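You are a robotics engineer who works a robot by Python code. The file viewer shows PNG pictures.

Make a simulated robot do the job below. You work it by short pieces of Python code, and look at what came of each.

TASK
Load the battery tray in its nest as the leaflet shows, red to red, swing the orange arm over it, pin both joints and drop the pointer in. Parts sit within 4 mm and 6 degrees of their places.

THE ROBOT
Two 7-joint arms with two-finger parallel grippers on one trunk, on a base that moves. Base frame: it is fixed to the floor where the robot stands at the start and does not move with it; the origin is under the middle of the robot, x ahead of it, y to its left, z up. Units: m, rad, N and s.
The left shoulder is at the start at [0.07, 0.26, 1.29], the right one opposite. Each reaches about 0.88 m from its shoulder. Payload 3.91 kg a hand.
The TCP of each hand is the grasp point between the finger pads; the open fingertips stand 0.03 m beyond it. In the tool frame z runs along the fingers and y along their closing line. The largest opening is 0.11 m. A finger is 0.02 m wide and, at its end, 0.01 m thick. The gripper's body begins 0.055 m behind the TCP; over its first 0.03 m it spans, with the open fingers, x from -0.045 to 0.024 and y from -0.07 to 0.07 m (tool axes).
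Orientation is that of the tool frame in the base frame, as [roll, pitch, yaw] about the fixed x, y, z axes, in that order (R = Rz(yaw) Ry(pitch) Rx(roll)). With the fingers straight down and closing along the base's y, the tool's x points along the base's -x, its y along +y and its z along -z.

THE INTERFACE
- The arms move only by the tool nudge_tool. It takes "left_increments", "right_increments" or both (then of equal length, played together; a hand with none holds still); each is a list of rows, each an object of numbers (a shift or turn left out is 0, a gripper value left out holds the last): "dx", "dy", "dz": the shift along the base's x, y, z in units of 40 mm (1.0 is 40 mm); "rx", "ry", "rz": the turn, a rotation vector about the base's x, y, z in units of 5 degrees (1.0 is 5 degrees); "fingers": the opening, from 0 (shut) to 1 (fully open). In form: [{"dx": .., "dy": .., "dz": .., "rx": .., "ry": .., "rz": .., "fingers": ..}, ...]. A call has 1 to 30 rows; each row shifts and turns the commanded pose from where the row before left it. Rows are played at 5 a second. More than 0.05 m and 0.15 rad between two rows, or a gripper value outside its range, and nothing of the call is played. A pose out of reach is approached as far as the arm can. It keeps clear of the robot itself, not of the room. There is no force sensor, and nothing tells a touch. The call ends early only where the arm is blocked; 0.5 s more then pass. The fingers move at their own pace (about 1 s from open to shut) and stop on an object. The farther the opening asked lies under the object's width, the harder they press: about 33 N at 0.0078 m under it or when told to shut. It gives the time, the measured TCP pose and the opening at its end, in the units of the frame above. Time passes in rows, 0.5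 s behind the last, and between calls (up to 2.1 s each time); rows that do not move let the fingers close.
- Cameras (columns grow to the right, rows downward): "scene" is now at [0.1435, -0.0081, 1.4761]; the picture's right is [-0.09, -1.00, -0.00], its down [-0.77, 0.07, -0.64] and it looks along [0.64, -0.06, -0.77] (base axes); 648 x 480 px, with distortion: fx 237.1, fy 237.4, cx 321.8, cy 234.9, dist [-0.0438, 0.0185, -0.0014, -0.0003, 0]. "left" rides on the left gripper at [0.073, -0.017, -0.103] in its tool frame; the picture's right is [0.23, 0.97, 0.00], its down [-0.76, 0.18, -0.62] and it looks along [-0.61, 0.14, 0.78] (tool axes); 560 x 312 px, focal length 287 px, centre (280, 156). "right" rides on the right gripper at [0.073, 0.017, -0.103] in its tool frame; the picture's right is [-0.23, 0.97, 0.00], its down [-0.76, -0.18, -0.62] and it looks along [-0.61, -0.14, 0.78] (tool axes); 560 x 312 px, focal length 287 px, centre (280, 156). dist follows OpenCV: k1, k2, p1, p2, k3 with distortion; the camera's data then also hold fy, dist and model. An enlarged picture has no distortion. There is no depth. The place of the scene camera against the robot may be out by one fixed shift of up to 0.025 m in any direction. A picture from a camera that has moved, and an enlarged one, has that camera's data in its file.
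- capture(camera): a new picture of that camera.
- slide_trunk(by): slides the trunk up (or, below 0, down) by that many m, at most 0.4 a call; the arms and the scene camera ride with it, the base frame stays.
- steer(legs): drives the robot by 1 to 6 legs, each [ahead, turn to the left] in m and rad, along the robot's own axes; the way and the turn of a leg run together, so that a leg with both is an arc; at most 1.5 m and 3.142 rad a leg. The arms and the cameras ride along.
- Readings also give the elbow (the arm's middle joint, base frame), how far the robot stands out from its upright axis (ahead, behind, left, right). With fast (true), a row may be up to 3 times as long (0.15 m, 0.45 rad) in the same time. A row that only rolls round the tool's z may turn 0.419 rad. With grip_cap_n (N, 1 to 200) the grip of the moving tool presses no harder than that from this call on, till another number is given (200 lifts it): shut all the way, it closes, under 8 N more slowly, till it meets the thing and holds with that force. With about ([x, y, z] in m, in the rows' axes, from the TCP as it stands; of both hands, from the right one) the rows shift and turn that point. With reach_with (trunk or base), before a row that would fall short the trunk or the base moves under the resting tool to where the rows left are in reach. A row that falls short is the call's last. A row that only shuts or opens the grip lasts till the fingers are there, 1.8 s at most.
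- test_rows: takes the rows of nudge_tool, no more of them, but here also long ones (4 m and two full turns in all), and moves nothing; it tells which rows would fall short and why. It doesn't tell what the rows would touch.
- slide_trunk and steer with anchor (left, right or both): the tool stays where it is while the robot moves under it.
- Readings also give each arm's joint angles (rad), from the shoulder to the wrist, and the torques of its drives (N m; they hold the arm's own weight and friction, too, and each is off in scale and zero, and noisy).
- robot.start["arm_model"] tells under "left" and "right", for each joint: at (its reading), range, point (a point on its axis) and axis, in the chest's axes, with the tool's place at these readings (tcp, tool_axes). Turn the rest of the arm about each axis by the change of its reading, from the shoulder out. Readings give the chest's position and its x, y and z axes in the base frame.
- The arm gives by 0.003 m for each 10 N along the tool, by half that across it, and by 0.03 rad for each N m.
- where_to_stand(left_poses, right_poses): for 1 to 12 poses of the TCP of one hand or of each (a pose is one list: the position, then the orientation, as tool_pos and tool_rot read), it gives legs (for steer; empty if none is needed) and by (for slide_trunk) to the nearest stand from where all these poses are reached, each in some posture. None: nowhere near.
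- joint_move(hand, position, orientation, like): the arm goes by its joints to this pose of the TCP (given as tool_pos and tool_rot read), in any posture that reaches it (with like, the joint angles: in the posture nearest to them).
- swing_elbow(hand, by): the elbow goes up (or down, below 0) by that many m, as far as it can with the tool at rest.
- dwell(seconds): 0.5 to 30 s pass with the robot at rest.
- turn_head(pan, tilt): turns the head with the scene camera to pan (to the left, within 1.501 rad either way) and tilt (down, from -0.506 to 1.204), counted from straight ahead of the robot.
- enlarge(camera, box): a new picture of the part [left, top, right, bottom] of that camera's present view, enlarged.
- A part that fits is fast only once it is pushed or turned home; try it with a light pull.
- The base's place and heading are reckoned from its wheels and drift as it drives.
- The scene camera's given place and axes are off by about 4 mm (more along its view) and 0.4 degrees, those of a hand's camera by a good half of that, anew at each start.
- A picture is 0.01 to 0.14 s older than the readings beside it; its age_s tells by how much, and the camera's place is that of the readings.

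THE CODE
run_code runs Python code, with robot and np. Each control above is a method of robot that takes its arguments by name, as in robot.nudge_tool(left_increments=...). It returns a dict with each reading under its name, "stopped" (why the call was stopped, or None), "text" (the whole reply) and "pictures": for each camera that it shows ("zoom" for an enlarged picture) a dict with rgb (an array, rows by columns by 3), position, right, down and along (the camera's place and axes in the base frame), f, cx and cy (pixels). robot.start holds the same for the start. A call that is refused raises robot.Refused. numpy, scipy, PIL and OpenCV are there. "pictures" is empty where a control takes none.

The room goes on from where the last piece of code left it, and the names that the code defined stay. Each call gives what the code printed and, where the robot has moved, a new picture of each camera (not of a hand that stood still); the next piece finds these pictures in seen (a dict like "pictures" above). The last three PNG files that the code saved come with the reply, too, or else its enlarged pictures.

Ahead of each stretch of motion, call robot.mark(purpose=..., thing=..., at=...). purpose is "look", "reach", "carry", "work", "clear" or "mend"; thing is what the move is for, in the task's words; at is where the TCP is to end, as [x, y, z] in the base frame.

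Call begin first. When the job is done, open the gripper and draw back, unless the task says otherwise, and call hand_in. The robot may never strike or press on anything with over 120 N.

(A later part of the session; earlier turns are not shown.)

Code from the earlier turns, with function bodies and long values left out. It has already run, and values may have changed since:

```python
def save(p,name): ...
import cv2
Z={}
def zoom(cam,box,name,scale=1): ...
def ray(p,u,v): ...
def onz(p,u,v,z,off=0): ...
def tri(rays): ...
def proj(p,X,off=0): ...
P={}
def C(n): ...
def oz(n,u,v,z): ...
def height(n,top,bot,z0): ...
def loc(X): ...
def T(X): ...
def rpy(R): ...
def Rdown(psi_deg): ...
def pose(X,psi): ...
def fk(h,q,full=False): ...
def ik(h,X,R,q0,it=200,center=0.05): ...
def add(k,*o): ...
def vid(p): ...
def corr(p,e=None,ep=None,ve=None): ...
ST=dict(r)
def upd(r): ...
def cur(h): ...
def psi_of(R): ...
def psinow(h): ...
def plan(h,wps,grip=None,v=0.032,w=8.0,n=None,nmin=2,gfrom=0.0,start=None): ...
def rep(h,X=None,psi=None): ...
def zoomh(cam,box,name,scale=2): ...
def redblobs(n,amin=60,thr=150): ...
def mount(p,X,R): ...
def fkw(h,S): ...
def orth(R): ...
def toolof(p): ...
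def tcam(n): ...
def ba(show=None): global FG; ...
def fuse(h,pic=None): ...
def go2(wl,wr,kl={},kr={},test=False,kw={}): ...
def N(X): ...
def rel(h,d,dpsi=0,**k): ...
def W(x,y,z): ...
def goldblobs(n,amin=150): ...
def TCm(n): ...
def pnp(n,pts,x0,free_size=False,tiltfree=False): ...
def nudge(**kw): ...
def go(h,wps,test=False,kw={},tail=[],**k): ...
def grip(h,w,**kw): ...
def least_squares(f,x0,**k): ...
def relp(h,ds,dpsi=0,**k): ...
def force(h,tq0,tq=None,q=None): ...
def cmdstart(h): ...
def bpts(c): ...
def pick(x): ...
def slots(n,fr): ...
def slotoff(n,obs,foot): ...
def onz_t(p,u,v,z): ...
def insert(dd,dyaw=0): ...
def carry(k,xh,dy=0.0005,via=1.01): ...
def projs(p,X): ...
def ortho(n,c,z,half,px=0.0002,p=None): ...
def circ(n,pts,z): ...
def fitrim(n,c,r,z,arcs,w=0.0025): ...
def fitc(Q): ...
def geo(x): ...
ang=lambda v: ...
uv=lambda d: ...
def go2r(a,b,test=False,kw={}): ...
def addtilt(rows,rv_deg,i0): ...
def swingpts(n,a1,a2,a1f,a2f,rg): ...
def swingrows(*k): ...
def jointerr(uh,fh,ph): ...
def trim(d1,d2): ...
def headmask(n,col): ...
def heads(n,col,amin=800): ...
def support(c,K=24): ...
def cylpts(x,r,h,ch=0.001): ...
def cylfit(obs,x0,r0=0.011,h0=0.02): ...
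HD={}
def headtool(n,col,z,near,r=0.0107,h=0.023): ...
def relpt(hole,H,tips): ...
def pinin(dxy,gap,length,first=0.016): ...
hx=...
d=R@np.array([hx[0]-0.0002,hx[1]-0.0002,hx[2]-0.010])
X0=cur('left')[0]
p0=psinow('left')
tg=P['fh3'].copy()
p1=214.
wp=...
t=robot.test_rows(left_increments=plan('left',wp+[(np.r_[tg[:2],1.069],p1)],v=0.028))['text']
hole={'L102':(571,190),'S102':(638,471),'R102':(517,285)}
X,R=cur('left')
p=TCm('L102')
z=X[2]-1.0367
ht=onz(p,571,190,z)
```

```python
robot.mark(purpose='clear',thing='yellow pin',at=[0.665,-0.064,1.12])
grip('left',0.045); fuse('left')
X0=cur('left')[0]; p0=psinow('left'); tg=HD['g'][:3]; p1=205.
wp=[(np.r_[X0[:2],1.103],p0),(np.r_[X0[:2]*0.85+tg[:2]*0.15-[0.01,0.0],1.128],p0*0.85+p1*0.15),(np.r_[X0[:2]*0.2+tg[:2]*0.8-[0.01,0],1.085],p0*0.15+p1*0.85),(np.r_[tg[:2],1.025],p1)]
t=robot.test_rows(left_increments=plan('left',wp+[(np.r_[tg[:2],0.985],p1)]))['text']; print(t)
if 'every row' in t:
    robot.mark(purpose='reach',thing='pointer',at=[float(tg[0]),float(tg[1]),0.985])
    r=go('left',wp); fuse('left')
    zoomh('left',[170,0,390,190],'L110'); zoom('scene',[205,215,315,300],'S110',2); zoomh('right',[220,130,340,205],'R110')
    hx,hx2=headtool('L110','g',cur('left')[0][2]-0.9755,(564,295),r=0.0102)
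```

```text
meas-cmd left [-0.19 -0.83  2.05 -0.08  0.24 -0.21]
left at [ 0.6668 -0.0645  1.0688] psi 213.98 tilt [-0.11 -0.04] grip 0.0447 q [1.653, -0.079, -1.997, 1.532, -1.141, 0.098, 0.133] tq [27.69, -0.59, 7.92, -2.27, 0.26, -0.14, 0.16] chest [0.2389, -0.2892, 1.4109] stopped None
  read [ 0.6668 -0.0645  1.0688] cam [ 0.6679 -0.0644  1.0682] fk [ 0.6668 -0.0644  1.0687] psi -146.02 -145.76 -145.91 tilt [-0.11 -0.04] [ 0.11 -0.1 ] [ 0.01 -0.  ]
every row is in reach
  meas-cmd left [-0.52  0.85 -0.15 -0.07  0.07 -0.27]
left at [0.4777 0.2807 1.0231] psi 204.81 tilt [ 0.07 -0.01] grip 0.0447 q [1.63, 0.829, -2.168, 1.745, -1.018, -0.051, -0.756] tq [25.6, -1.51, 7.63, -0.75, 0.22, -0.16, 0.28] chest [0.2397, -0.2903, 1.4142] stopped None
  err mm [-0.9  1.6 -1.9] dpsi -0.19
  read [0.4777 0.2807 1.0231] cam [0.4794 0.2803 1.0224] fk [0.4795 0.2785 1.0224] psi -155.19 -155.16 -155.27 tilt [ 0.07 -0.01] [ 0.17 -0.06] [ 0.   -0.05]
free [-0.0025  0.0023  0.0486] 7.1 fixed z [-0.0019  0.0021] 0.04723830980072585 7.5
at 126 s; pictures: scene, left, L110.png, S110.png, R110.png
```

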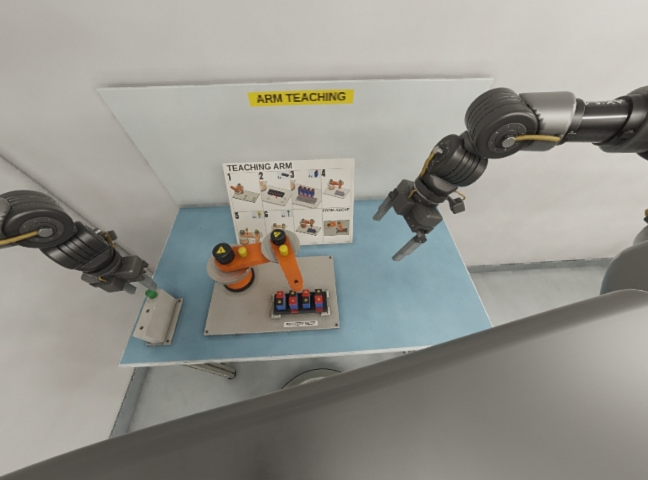

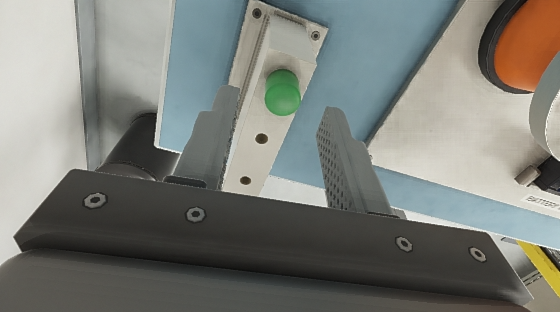

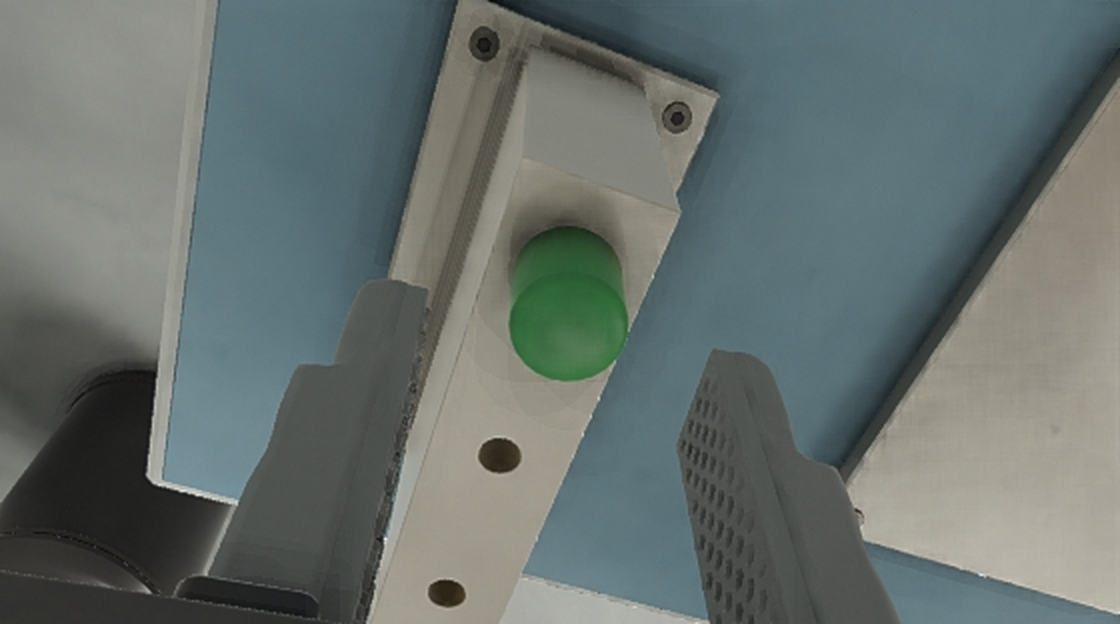

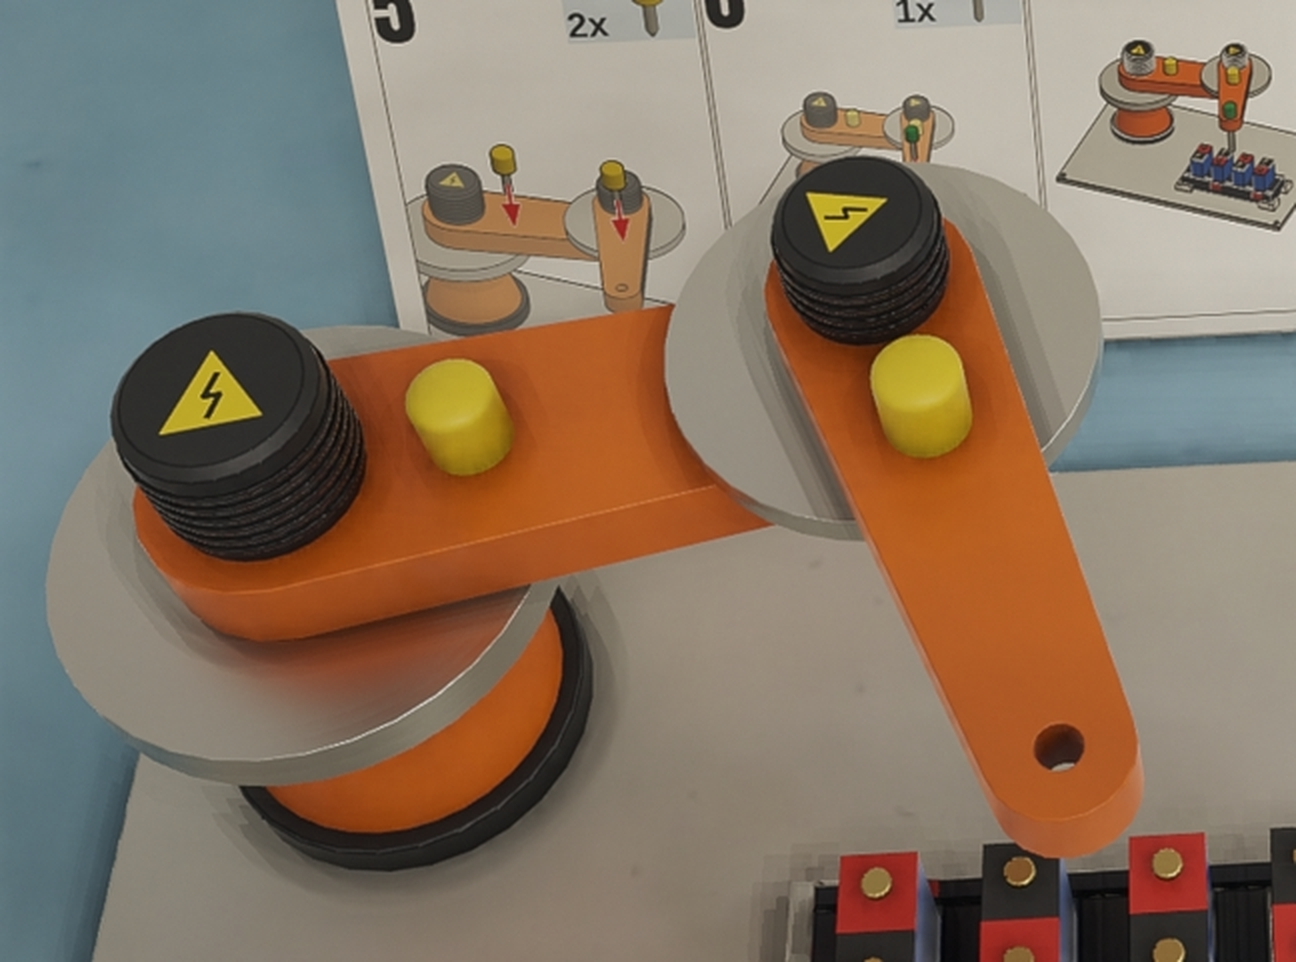

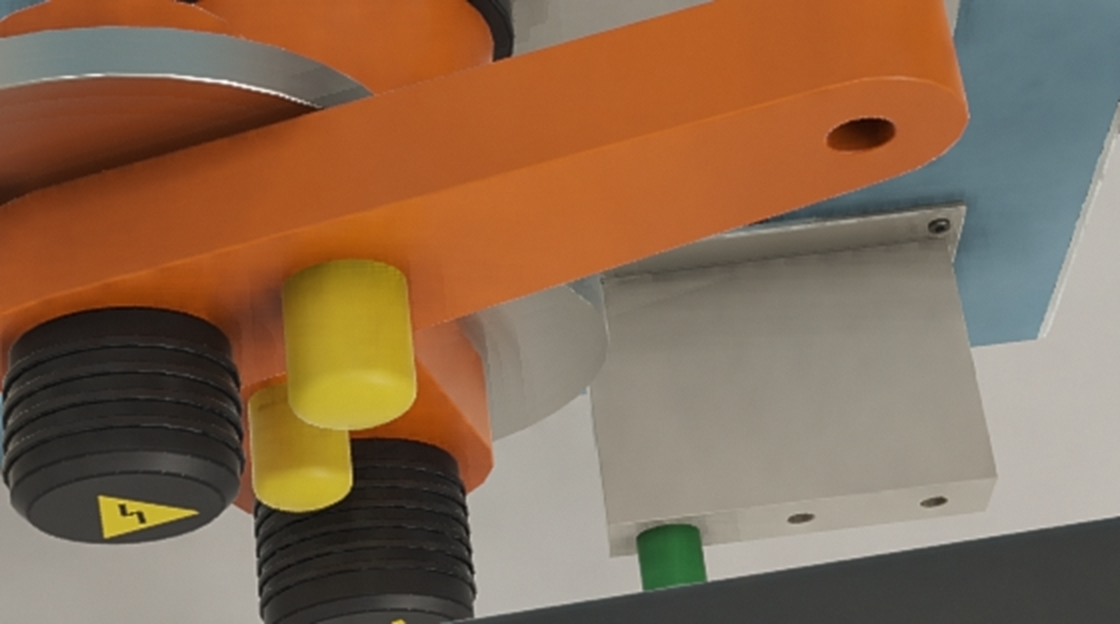

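```python
_hm=headmask
def headmask(n,col):
    if col=='y': return _hm(n,col)
    im=cv2.GaussianBlur(Z[n]['rgb'],(3,3),0).astype(int); m=(im[...,1]-im[...,0]>14)&(im[...,1]-im[...,2]>14)
    return cv2.morphologyEx(m.astype(np.uint8),cv2.MORPH_OPEN,np.ones((5,5),np.uint8))
hx,hx2=headtool('L110','g',cur('left')[0][2]-0.9755,(564,295),r=0.0107)
obs=[]
for n in ('L71','L11','S86','L110'):
    hs=heads(n,'g'); obs.append((C(n),hs[0][2]))
print(cylfit(obs,HD['g'][:3]))
```

```text
free [-0.0017  0.0021  0.0471] 1.6 fixed z [-0.0018  0.0021] 0.04723830980072585 1.7
(array([0.4787, 0.278 , 0.976 , 0.0107, 0.0229]), np.float64(3.8167199597651233))
at 126 s; pictures: none, as the robot has not moved
```

```python
X,R=cur('left'); d=R@np.array([hx[0],hx[1]-0.0003,hx[2]-0.010])
r=relp('left',[d*[1,1,0.5],d],v=0.018)
r=grip('left',0); fuse('left')
zoomh('left',[170,0,390,190],'L111'); headtool('L111','g',0.010,(564,400))
X0=cur('left')[0]; p0=psinow('left'); tg=P['ph3'].copy(); p1=214.
wp=[(np.r_[X0[:2],1.04],p0),(np.r_[X0[:2],1.095],p0),(np.r_[X0[:2]*0.8+tg[:2]*0.2,1.165],p0*0.8+p1*0.2),(np.r_[X0[:2]*0.25+tg[:2]*0.75,1.195],p0*0.15+p1*0.85),(np.r_[tg[:2],1.185],p1),(np.r_[tg[:2],1.172],p1)]
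t=robot.test_rows(left_increments=plan('left',wp+[(np.r_[tg[:2],1.069],p1)],v=0.028))['text']; print(t)
if 'every row' in t and 0.019<ST['left_grip_width']<0.022:
    robot.mark(purpose='carry',thing='pointer',at=[float(tg[0]),float(tg[1]),1.069])
    r=go('left',wp,v=0.026); fuse('left')
    zoomh('left',[210,10,350,160],'L112'); zoom('scene',[250,230,330,305],'S112',2); zoomh('right',[260,125,380,200],'R112')
```

```text
meas-cmd left [ 1.03  0.11  0.74  0.04  0.12 -0.16]
left at [0.4785 0.2776 0.9869] psi 204.92 tilt [0.01 0.11] grip 0.0447 q [1.545, 0.803, -2.171, 1.684, -0.955, -0.086, -0.784] tq [24.8, -1.27, 7.3, -0.79, 0.3, -0.16, 0.2] chest [0.2399, -0.2903, 1.4141] stopped None
  err mm [ 0.7 -0.5  1.3] dpsi 0.13
  meas-cmd left [ 0.73  0.11  0.94  0.04  0.12 -0.27]
left at [0.4782 0.2776 0.9871] psi 204.81 tilt [0.01 0.11] grip 0.0205 q [1.545, 0.805, -2.169, 1.686, -0.956, -0.086, -0.784] tq [25.98, -0.91, 7.71, -0.67, 0.08, -0.01, 0.27] chest [0.2399, -0.2903, 1.4141] stopped None
  read [0.4782 0.2776 0.9871] cam [0.4783 0.2766 0.9863] fk [0.4799 0.2764 0.9868] psi -155.19 -155.04 -155.19 tilt [0.01 0.11] [ 0.25 -0.05] [0.18 0.02]
free [-0.001   0.0005  0.0123] 7.5 fixed z [0.0003 0.0002] 0.01 8.8
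every row is in reach
  meas-cmd left [-0.31  0.31  0.14 -0.13  0.05 -0.36]
left at [ 0.5905 -0.1213  1.1716] psi 213.86 tilt [-0.08 -0.09] grip 0.0204 q [1.892, -0.094, -1.854, 1.937, -1.164, 0.192, 0.539] tq [24.62, 0.78, 8.31, -2.5, 0.25, -0.05, 0.19] chest [0.2393, -0.2892, 1.4119] stopped None
  err mm [-1.1  0.7 -0.4] dpsi -0.14
  read [ 0.5905 -0.1213  1.1716] cam [ 0.5912 -0.1208  1.1717] fk [ 0.5916 -0.1219  1.1717] psi -146.14 -146.1 -146.11 tilt [-0.08 -0.09] [-0.16 -0.2 ] [-0.14 -0.15]
at 134 s; pictures: scene, left, L112.png, S112.png, R112.png
```

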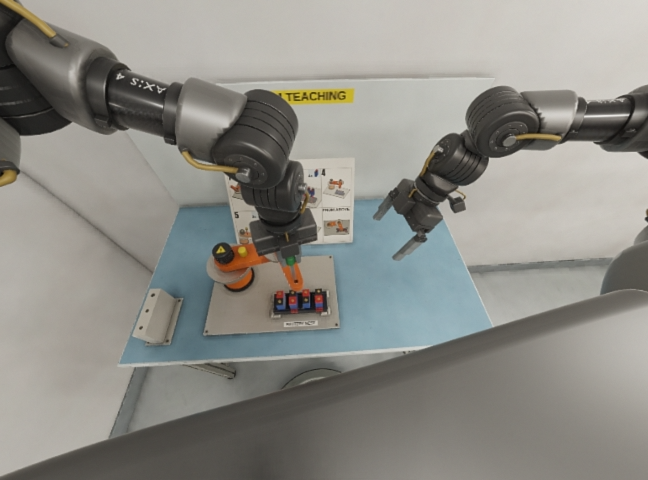

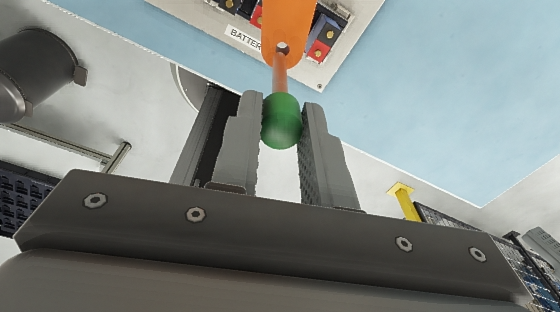

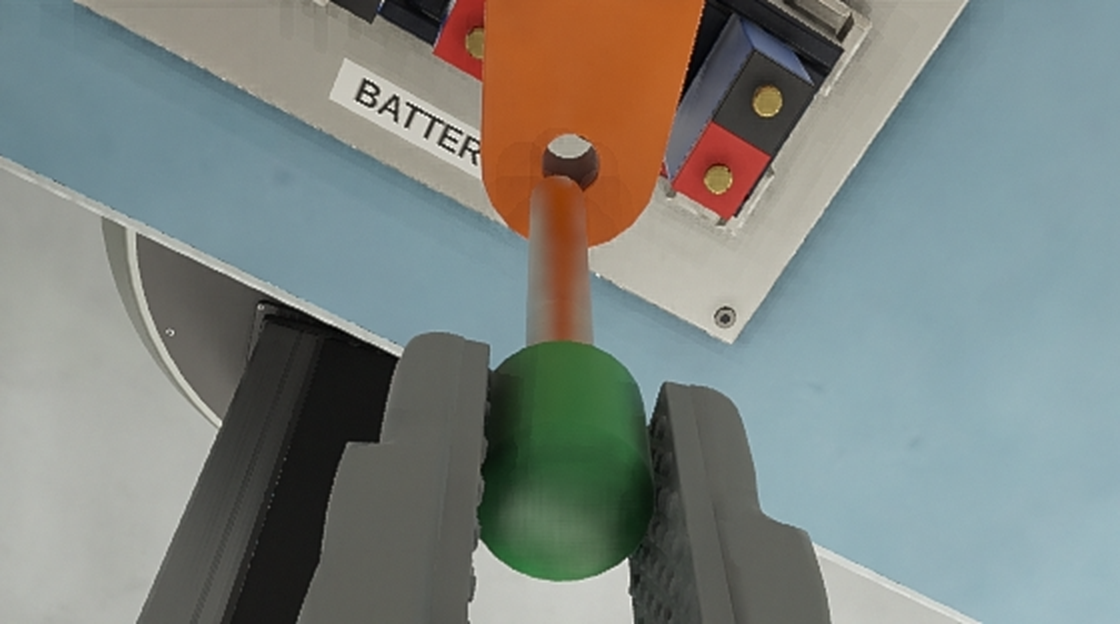

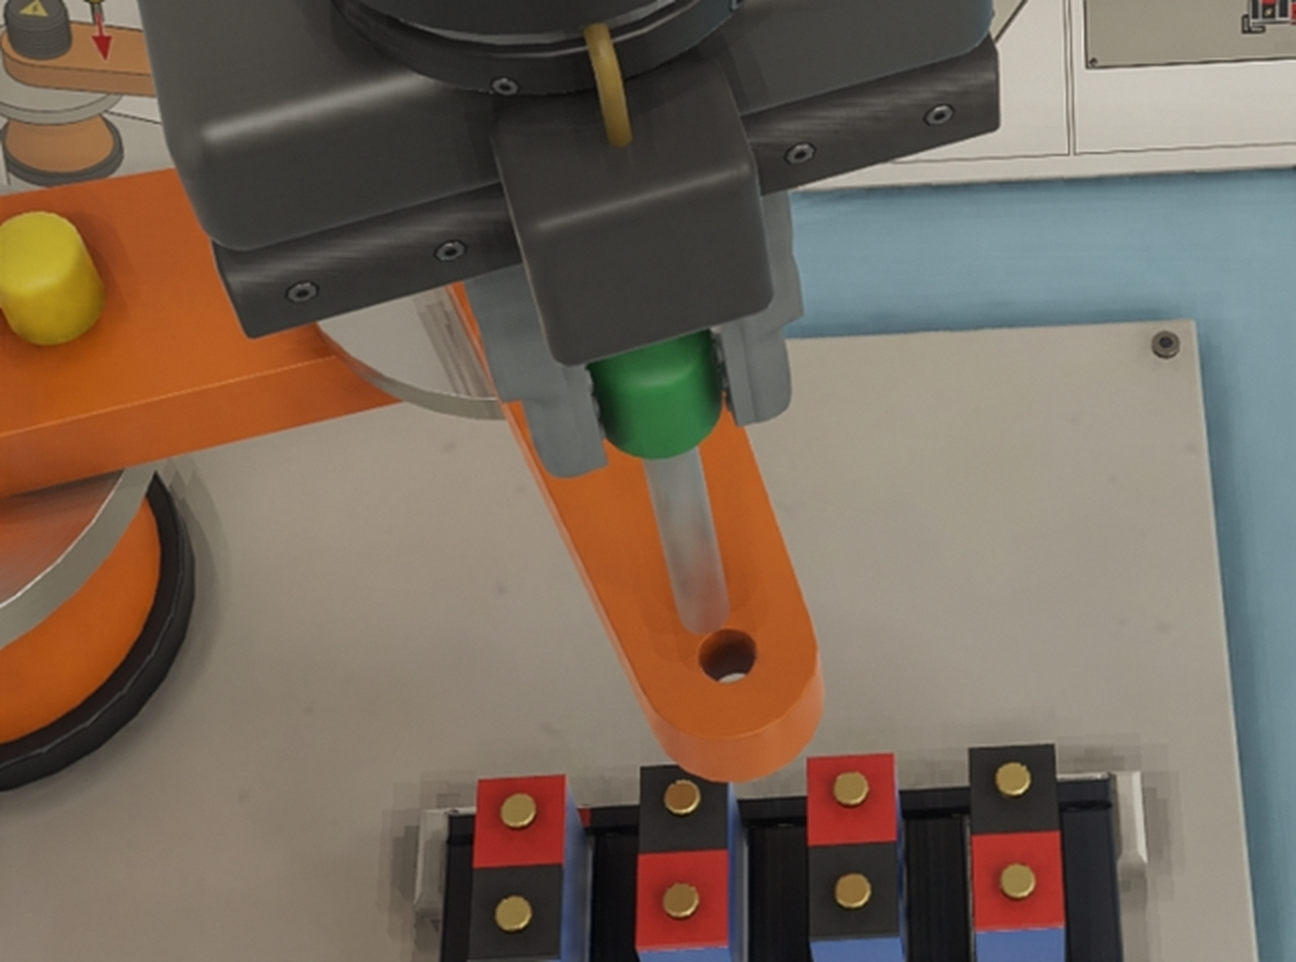

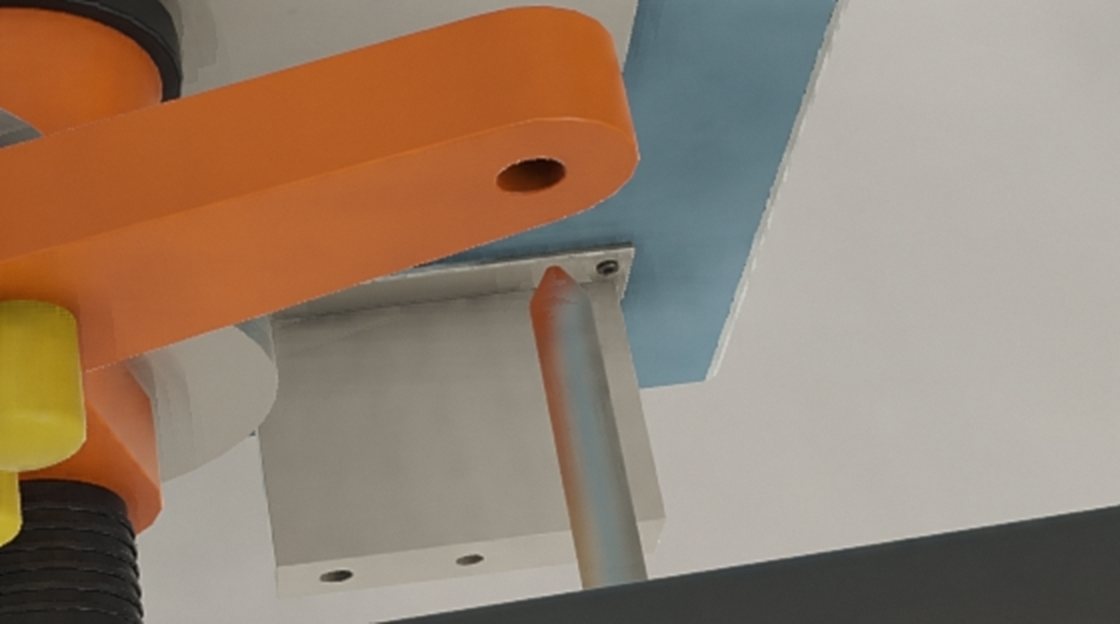

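```python
hole={'L112':(571,162),'S112':(727,655),'R112':(531,175)}
H=tri([ray(C(n),*uv_) for n,uv_ in hole.items()]); print(H); H=np.r_[H[0][:2],1.0365]
e1=relpt(hole,H,{'L112':(556,181),'S112':(709,627),'R112':(554,268)})
e2=relpt(hole,H,{'L112':(557,201),'S112':(703,608),'R112':(561,303)})
X,R=cur('left'); print('hand - hole',(X-H)*1000)
p=TCm('L112'); ht=onz(p,571,162,X[2]-1.0365); print('hole in tool',ht,'base of cone in tool',onz(p,557,201,X[2]-1.0365-e2[2]))
```

```text
(array([ 0.5919, -0.1231,  1.0372]), [0.0012, 0.0003, 0.0011])
L112 view shift [-1.   0.1  0.2]
S112 view shift [-0.1 -0.4 -0.1]
R112 view shift [ 1.1  0.1 -0.8]
tip - hole mm [-1.65  2.42 15.41] [0.0009, 0.0007, 0.0006]
L112 view shift [-1.   0.1  0.2]
S112 view shift [-0.1 -0.4 -0.1]
R112 view shift [ 1.1  0.1 -0.8]
tip - hole mm [-1.68  2.17 22.62] [0.0002, 0.0003, 0.0002]
hand - hole [ -1.0039   2.0505 135.1676]
hole in tool [0.0007 0.0027 0.1352] base of cone in tool [ 0.0003 -0.0002  0.1125]
at 134 s; pictures: none, as the robot has not moved
```

```python
X,R=cur('left'); tq0=ST['left_joint torques']; d=np.array([0.0016,-0.0022,0])
relp('left',[d+[0,0,-0.007],d+[0,0,-0.029]],v=0.012); f=force('left',tq0); lag=cur('left')[0][2]-(X[2]-0.029); print(f,lag)
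if lag<0.003 and f[2]<9:
    relp('left',[[0,0,-0.0725]],v=0.016); print(force('left',tq0)); fuse('left')
zoomh('left',[210,10,350,160],'L113'); zoom('scene',[250,230,330,305],'S113',2); zoomh('right',[240,80,400,190],'R113')
```

```text
meas-cmd left [-0.71  0.21  0.34 -0.02  0.12 -0.47]
left at [ 0.5917 -0.1236  1.1428] psi 213.75 tilt [-0.15  0.01] grip 0.0204 q [1.834, -0.113, -1.895, 1.911, -1.152, 0.136, 0.524] tq [24.78, 0.17, 8.02, -2.51, 0.27, -0.16, 0.19] chest [0.2388, -0.2892, 1.4109] stopped None
  err mm [-0.8 -0.3  0.1] dpsi -0.14
[-0.2  0.3  0.6] 0.00013244081449514944
  meas-cmd left [-0.51  0.51  0.04 -0.02  0.12 -0.47]
left at [ 0.5919 -0.1233  1.07  ] psi 213.75 tilt [-0.15  0.01] grip 0.0204 q [1.684, -0.145, -2.0, 1.833, -1.112, 0.0, 0.464] tq [25.23, -1.1, 8.19, -1.55, 0.3, -0.15, 0.22] chest [0.2388, -0.2891, 1.4109] stopped None
  err mm [ 0.2  0.3 -0.3] dpsi 0.00
[ 1.9  1.2 -2. ]
  read [ 0.5919 -0.1233  1.07  ] cam [ 0.5925 -0.1235  1.0712] fk [ 0.5923 -0.1236  1.0696] psi -146.25 -146.24 -146.31 tilt [-0.15  0.01] [-0.11 -0.17] [-0.18 -0.03]
at 137 s; pictures: scene, left, L113.png, S113.png, R113.png
```

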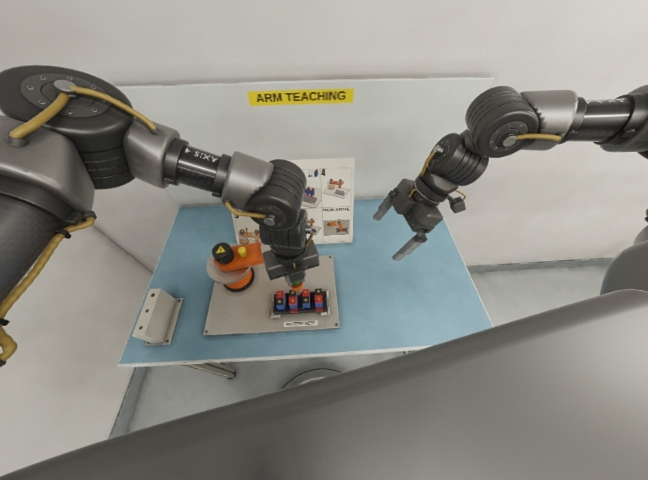

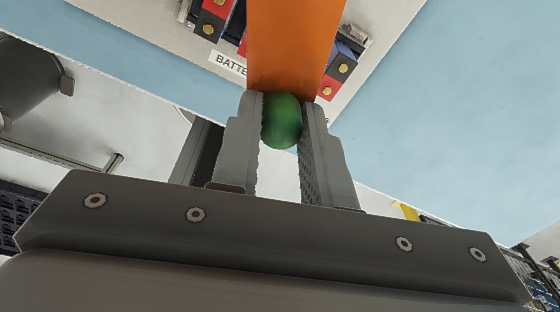

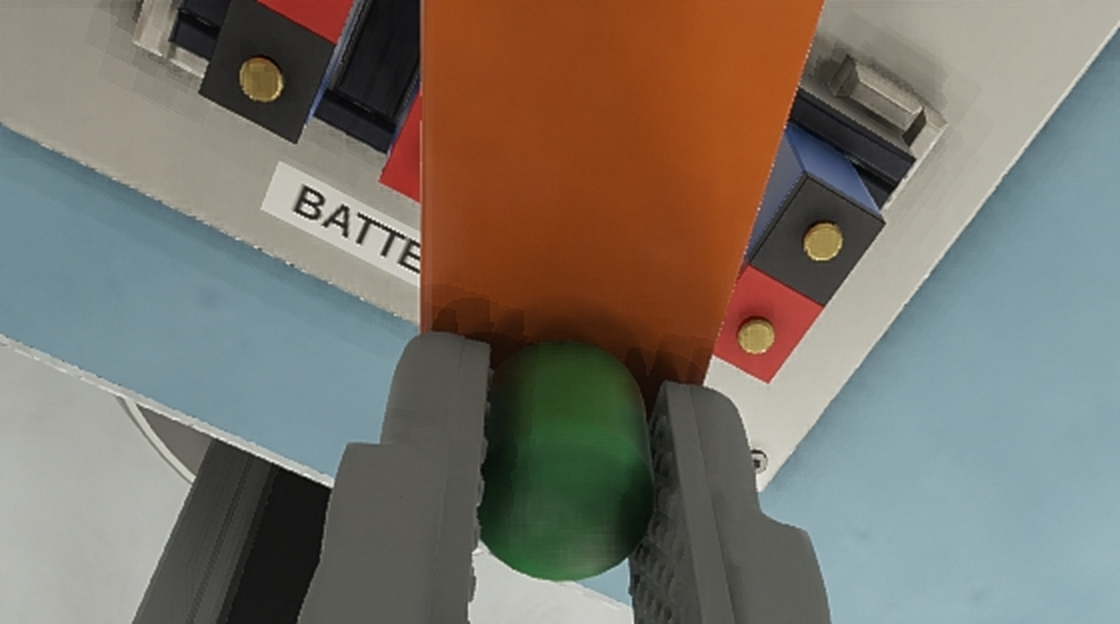

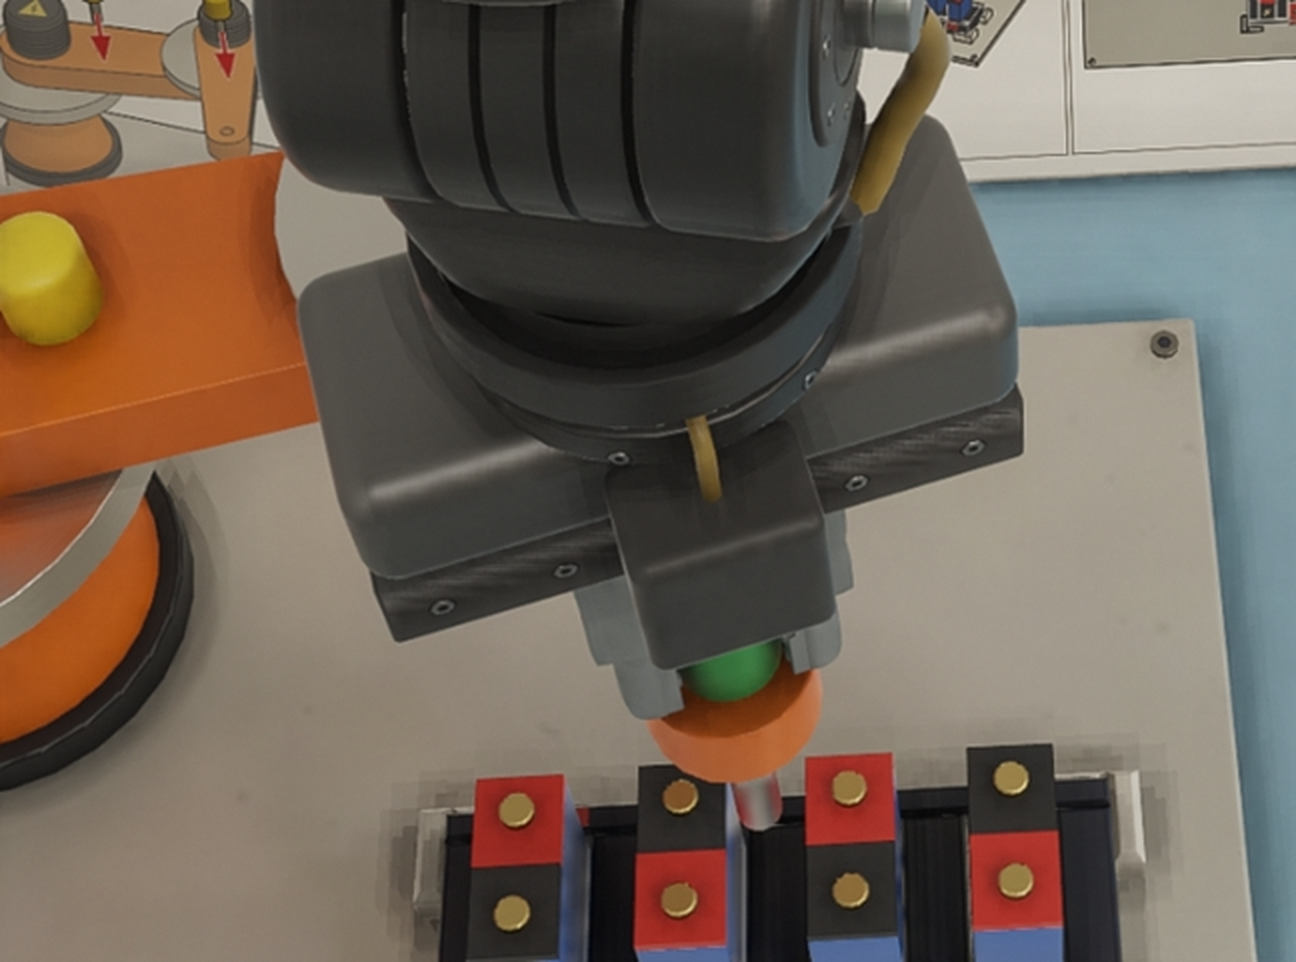

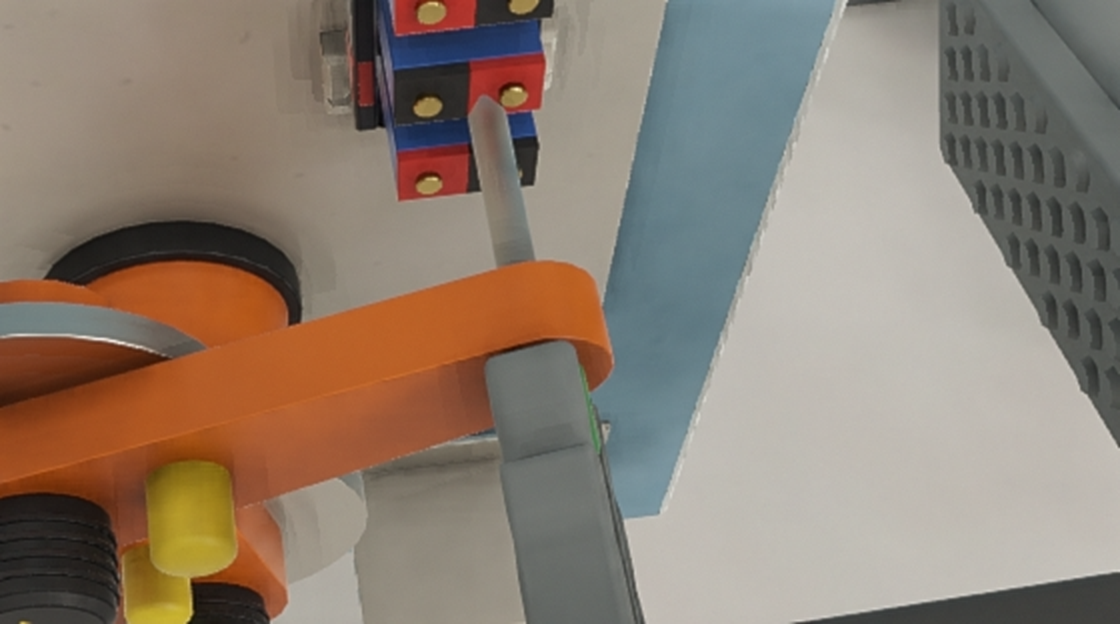

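```python
robot.mark(purpose='clear',thing='pointer',at=[0.51,0.10,1.21])
grip('left',0.06); fuse('left')
X0=cur('left')[0]; p0=psinow('left')
r=go('left',[(np.r_[X0[:2],1.11],p0),(np.array([0.575,-0.07,1.17]),p0),(np.array([0.51,0.10,1.21]),p0-8)],grip=0.11,gfrom=0.3)
zoom('scene',[195,220,345,335],'S120',2); zoomh('right',[200,10,380,200],'R120'); zoomh('right',[220,125,350,205],'R121')
for k,col,H in (('shoulder','y',P['uh3']),('elbow','y',P['fh3']),('pointer','g',np.r_[H[:2],1.0365])):
    p=C('S120'); hs=heads('S120',col,500); q=proj(p,H+[0,0,0.0115]); c=min(hs,key=lambda t:np.linalg.norm(t[0]-q)); 
    print(k,'head centre px',c[0].round(1),'expected when seated',q.round(1),'px per mm of height',np.linalg.norm(proj(p,H+[0,0,0.0125])-q).round(2))
print('ref screw',proj(C('S120'),P['FR']).round(1),proj(C('S120'),P['BR']).round(1))
```

```text
meas-cmd left [-1.31 -0.49 -0.26 -0.02  0.12 -0.47]
left at [ 0.5911 -0.1243  1.0697] psi 213.75 tilt [-0.15  0.01] grip 0.0597 q [1.684, -0.145, -2.0, 1.834, -1.112, 0.0, 0.468] tq [25.36, -0.51, 7.98, -1.32, 0.16, -0.07, 0.21] chest [0.2387, -0.2892, 1.4109] stopped None
  read [ 0.5911 -0.1243  1.0697] cam [ 0.5927 -0.1236  1.0696] fk [ 0.5919 -0.1238  1.0697] psi -146.25 -146.25 -146.14 tilt [-0.15  0.01] [-0.13 -0.11] [-0.2  -0.03]
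  meas-cmd left [-1.79 -0.27  1.09 -0.24 -0.07  0.02]
left at [0.5087 0.0999 1.2114] psi 206.24 tilt [ 0.22 -0.19] grip 0.1098 q [2.025, 0.546, -1.965, 2.236, -1.215, 0.209, 0.031] tq [24.41, -2.62, 7.8, -2.68, 0.06, -0.04, 0.28] chest [0.2384, -0.2888, 1.4113] stopped None
  err mm [-1.3 -0.1  1.4] dpsi 0.45
shoulder head centre px [427.7 261.3] expected when seated [430.1 259.3] px per mm of height 1.72
elbow head centre px [768.7 246.1] expected when seated [767.9 247.8] px per mm of height 1.68
pointer head centre px [868.3 489.8] expected when seated [867.5 490.2] px per mm of height 1.47
ref screw [1203.5  865. ] [1152.1  304.8]
at 141 s; pictures: scene, left, S120.png, R120.png, R121.png
```

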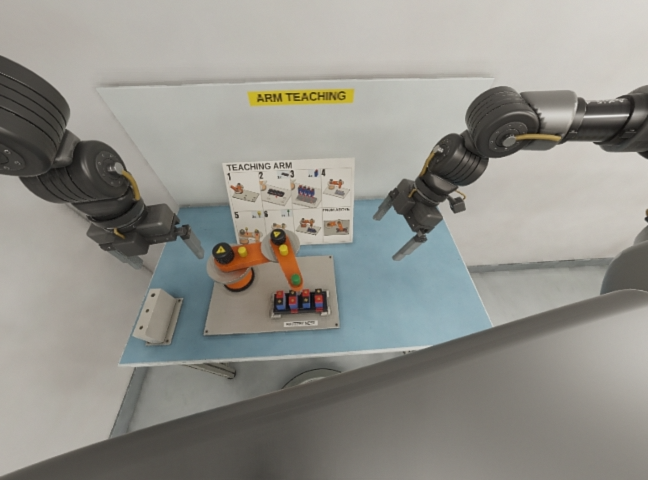

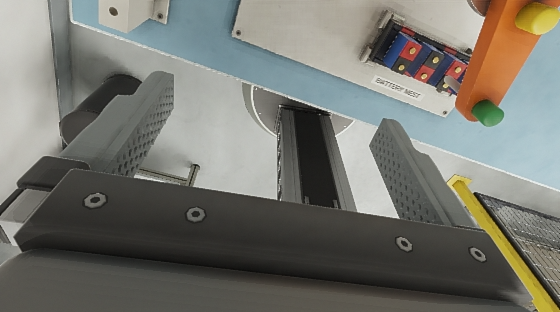

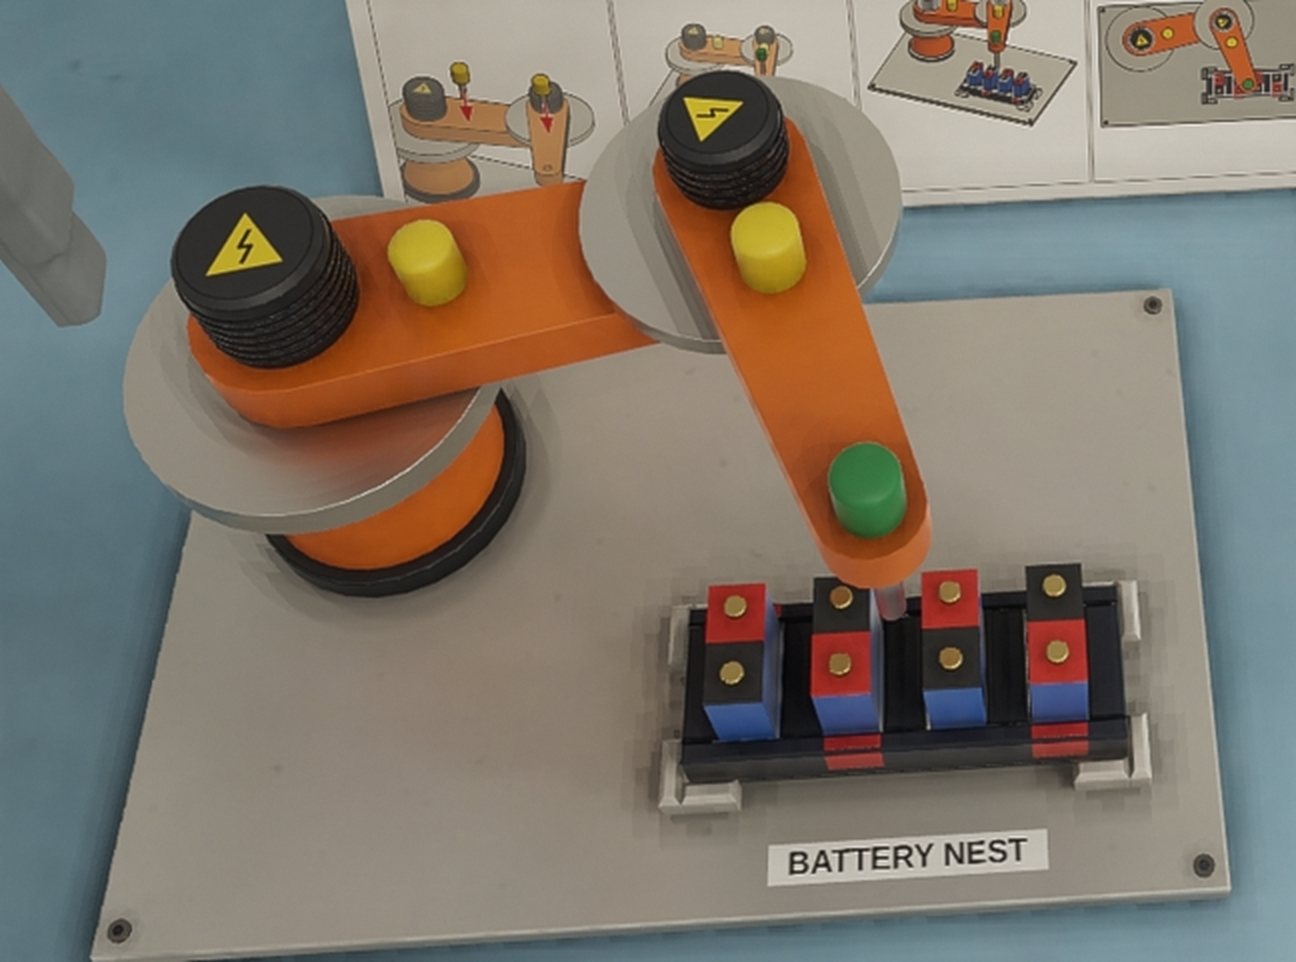

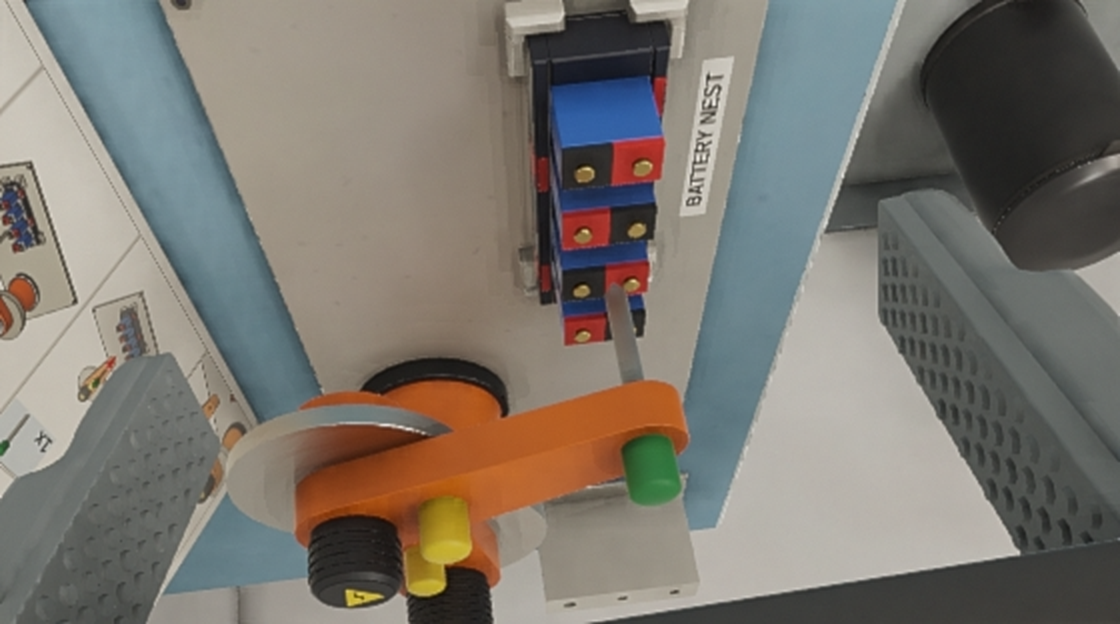

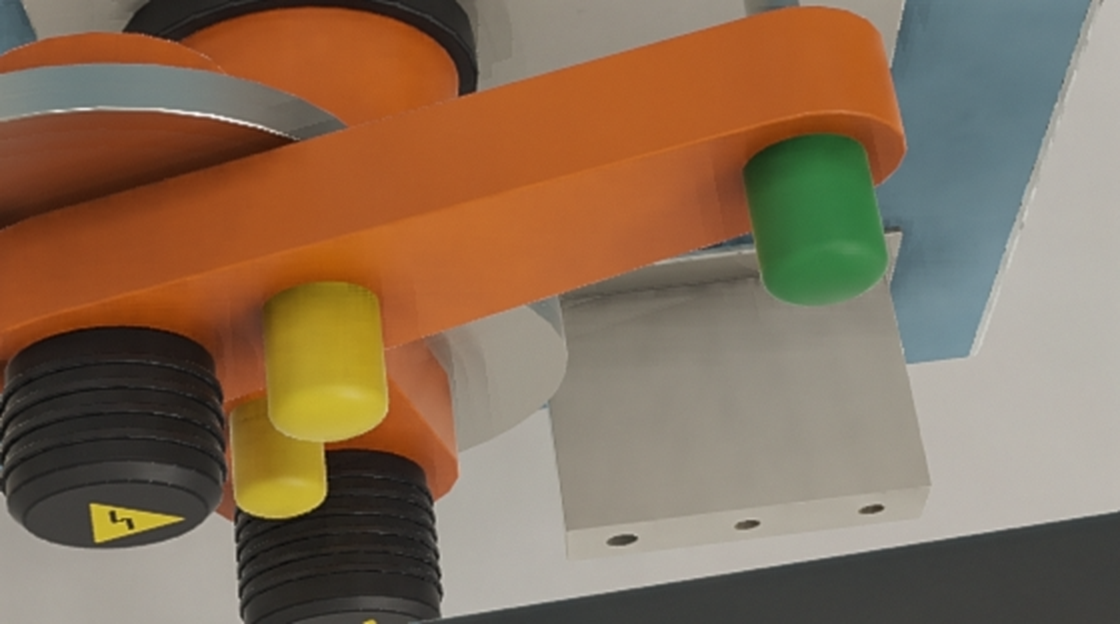

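Request:
hand_in()

```text
Handed in.
```

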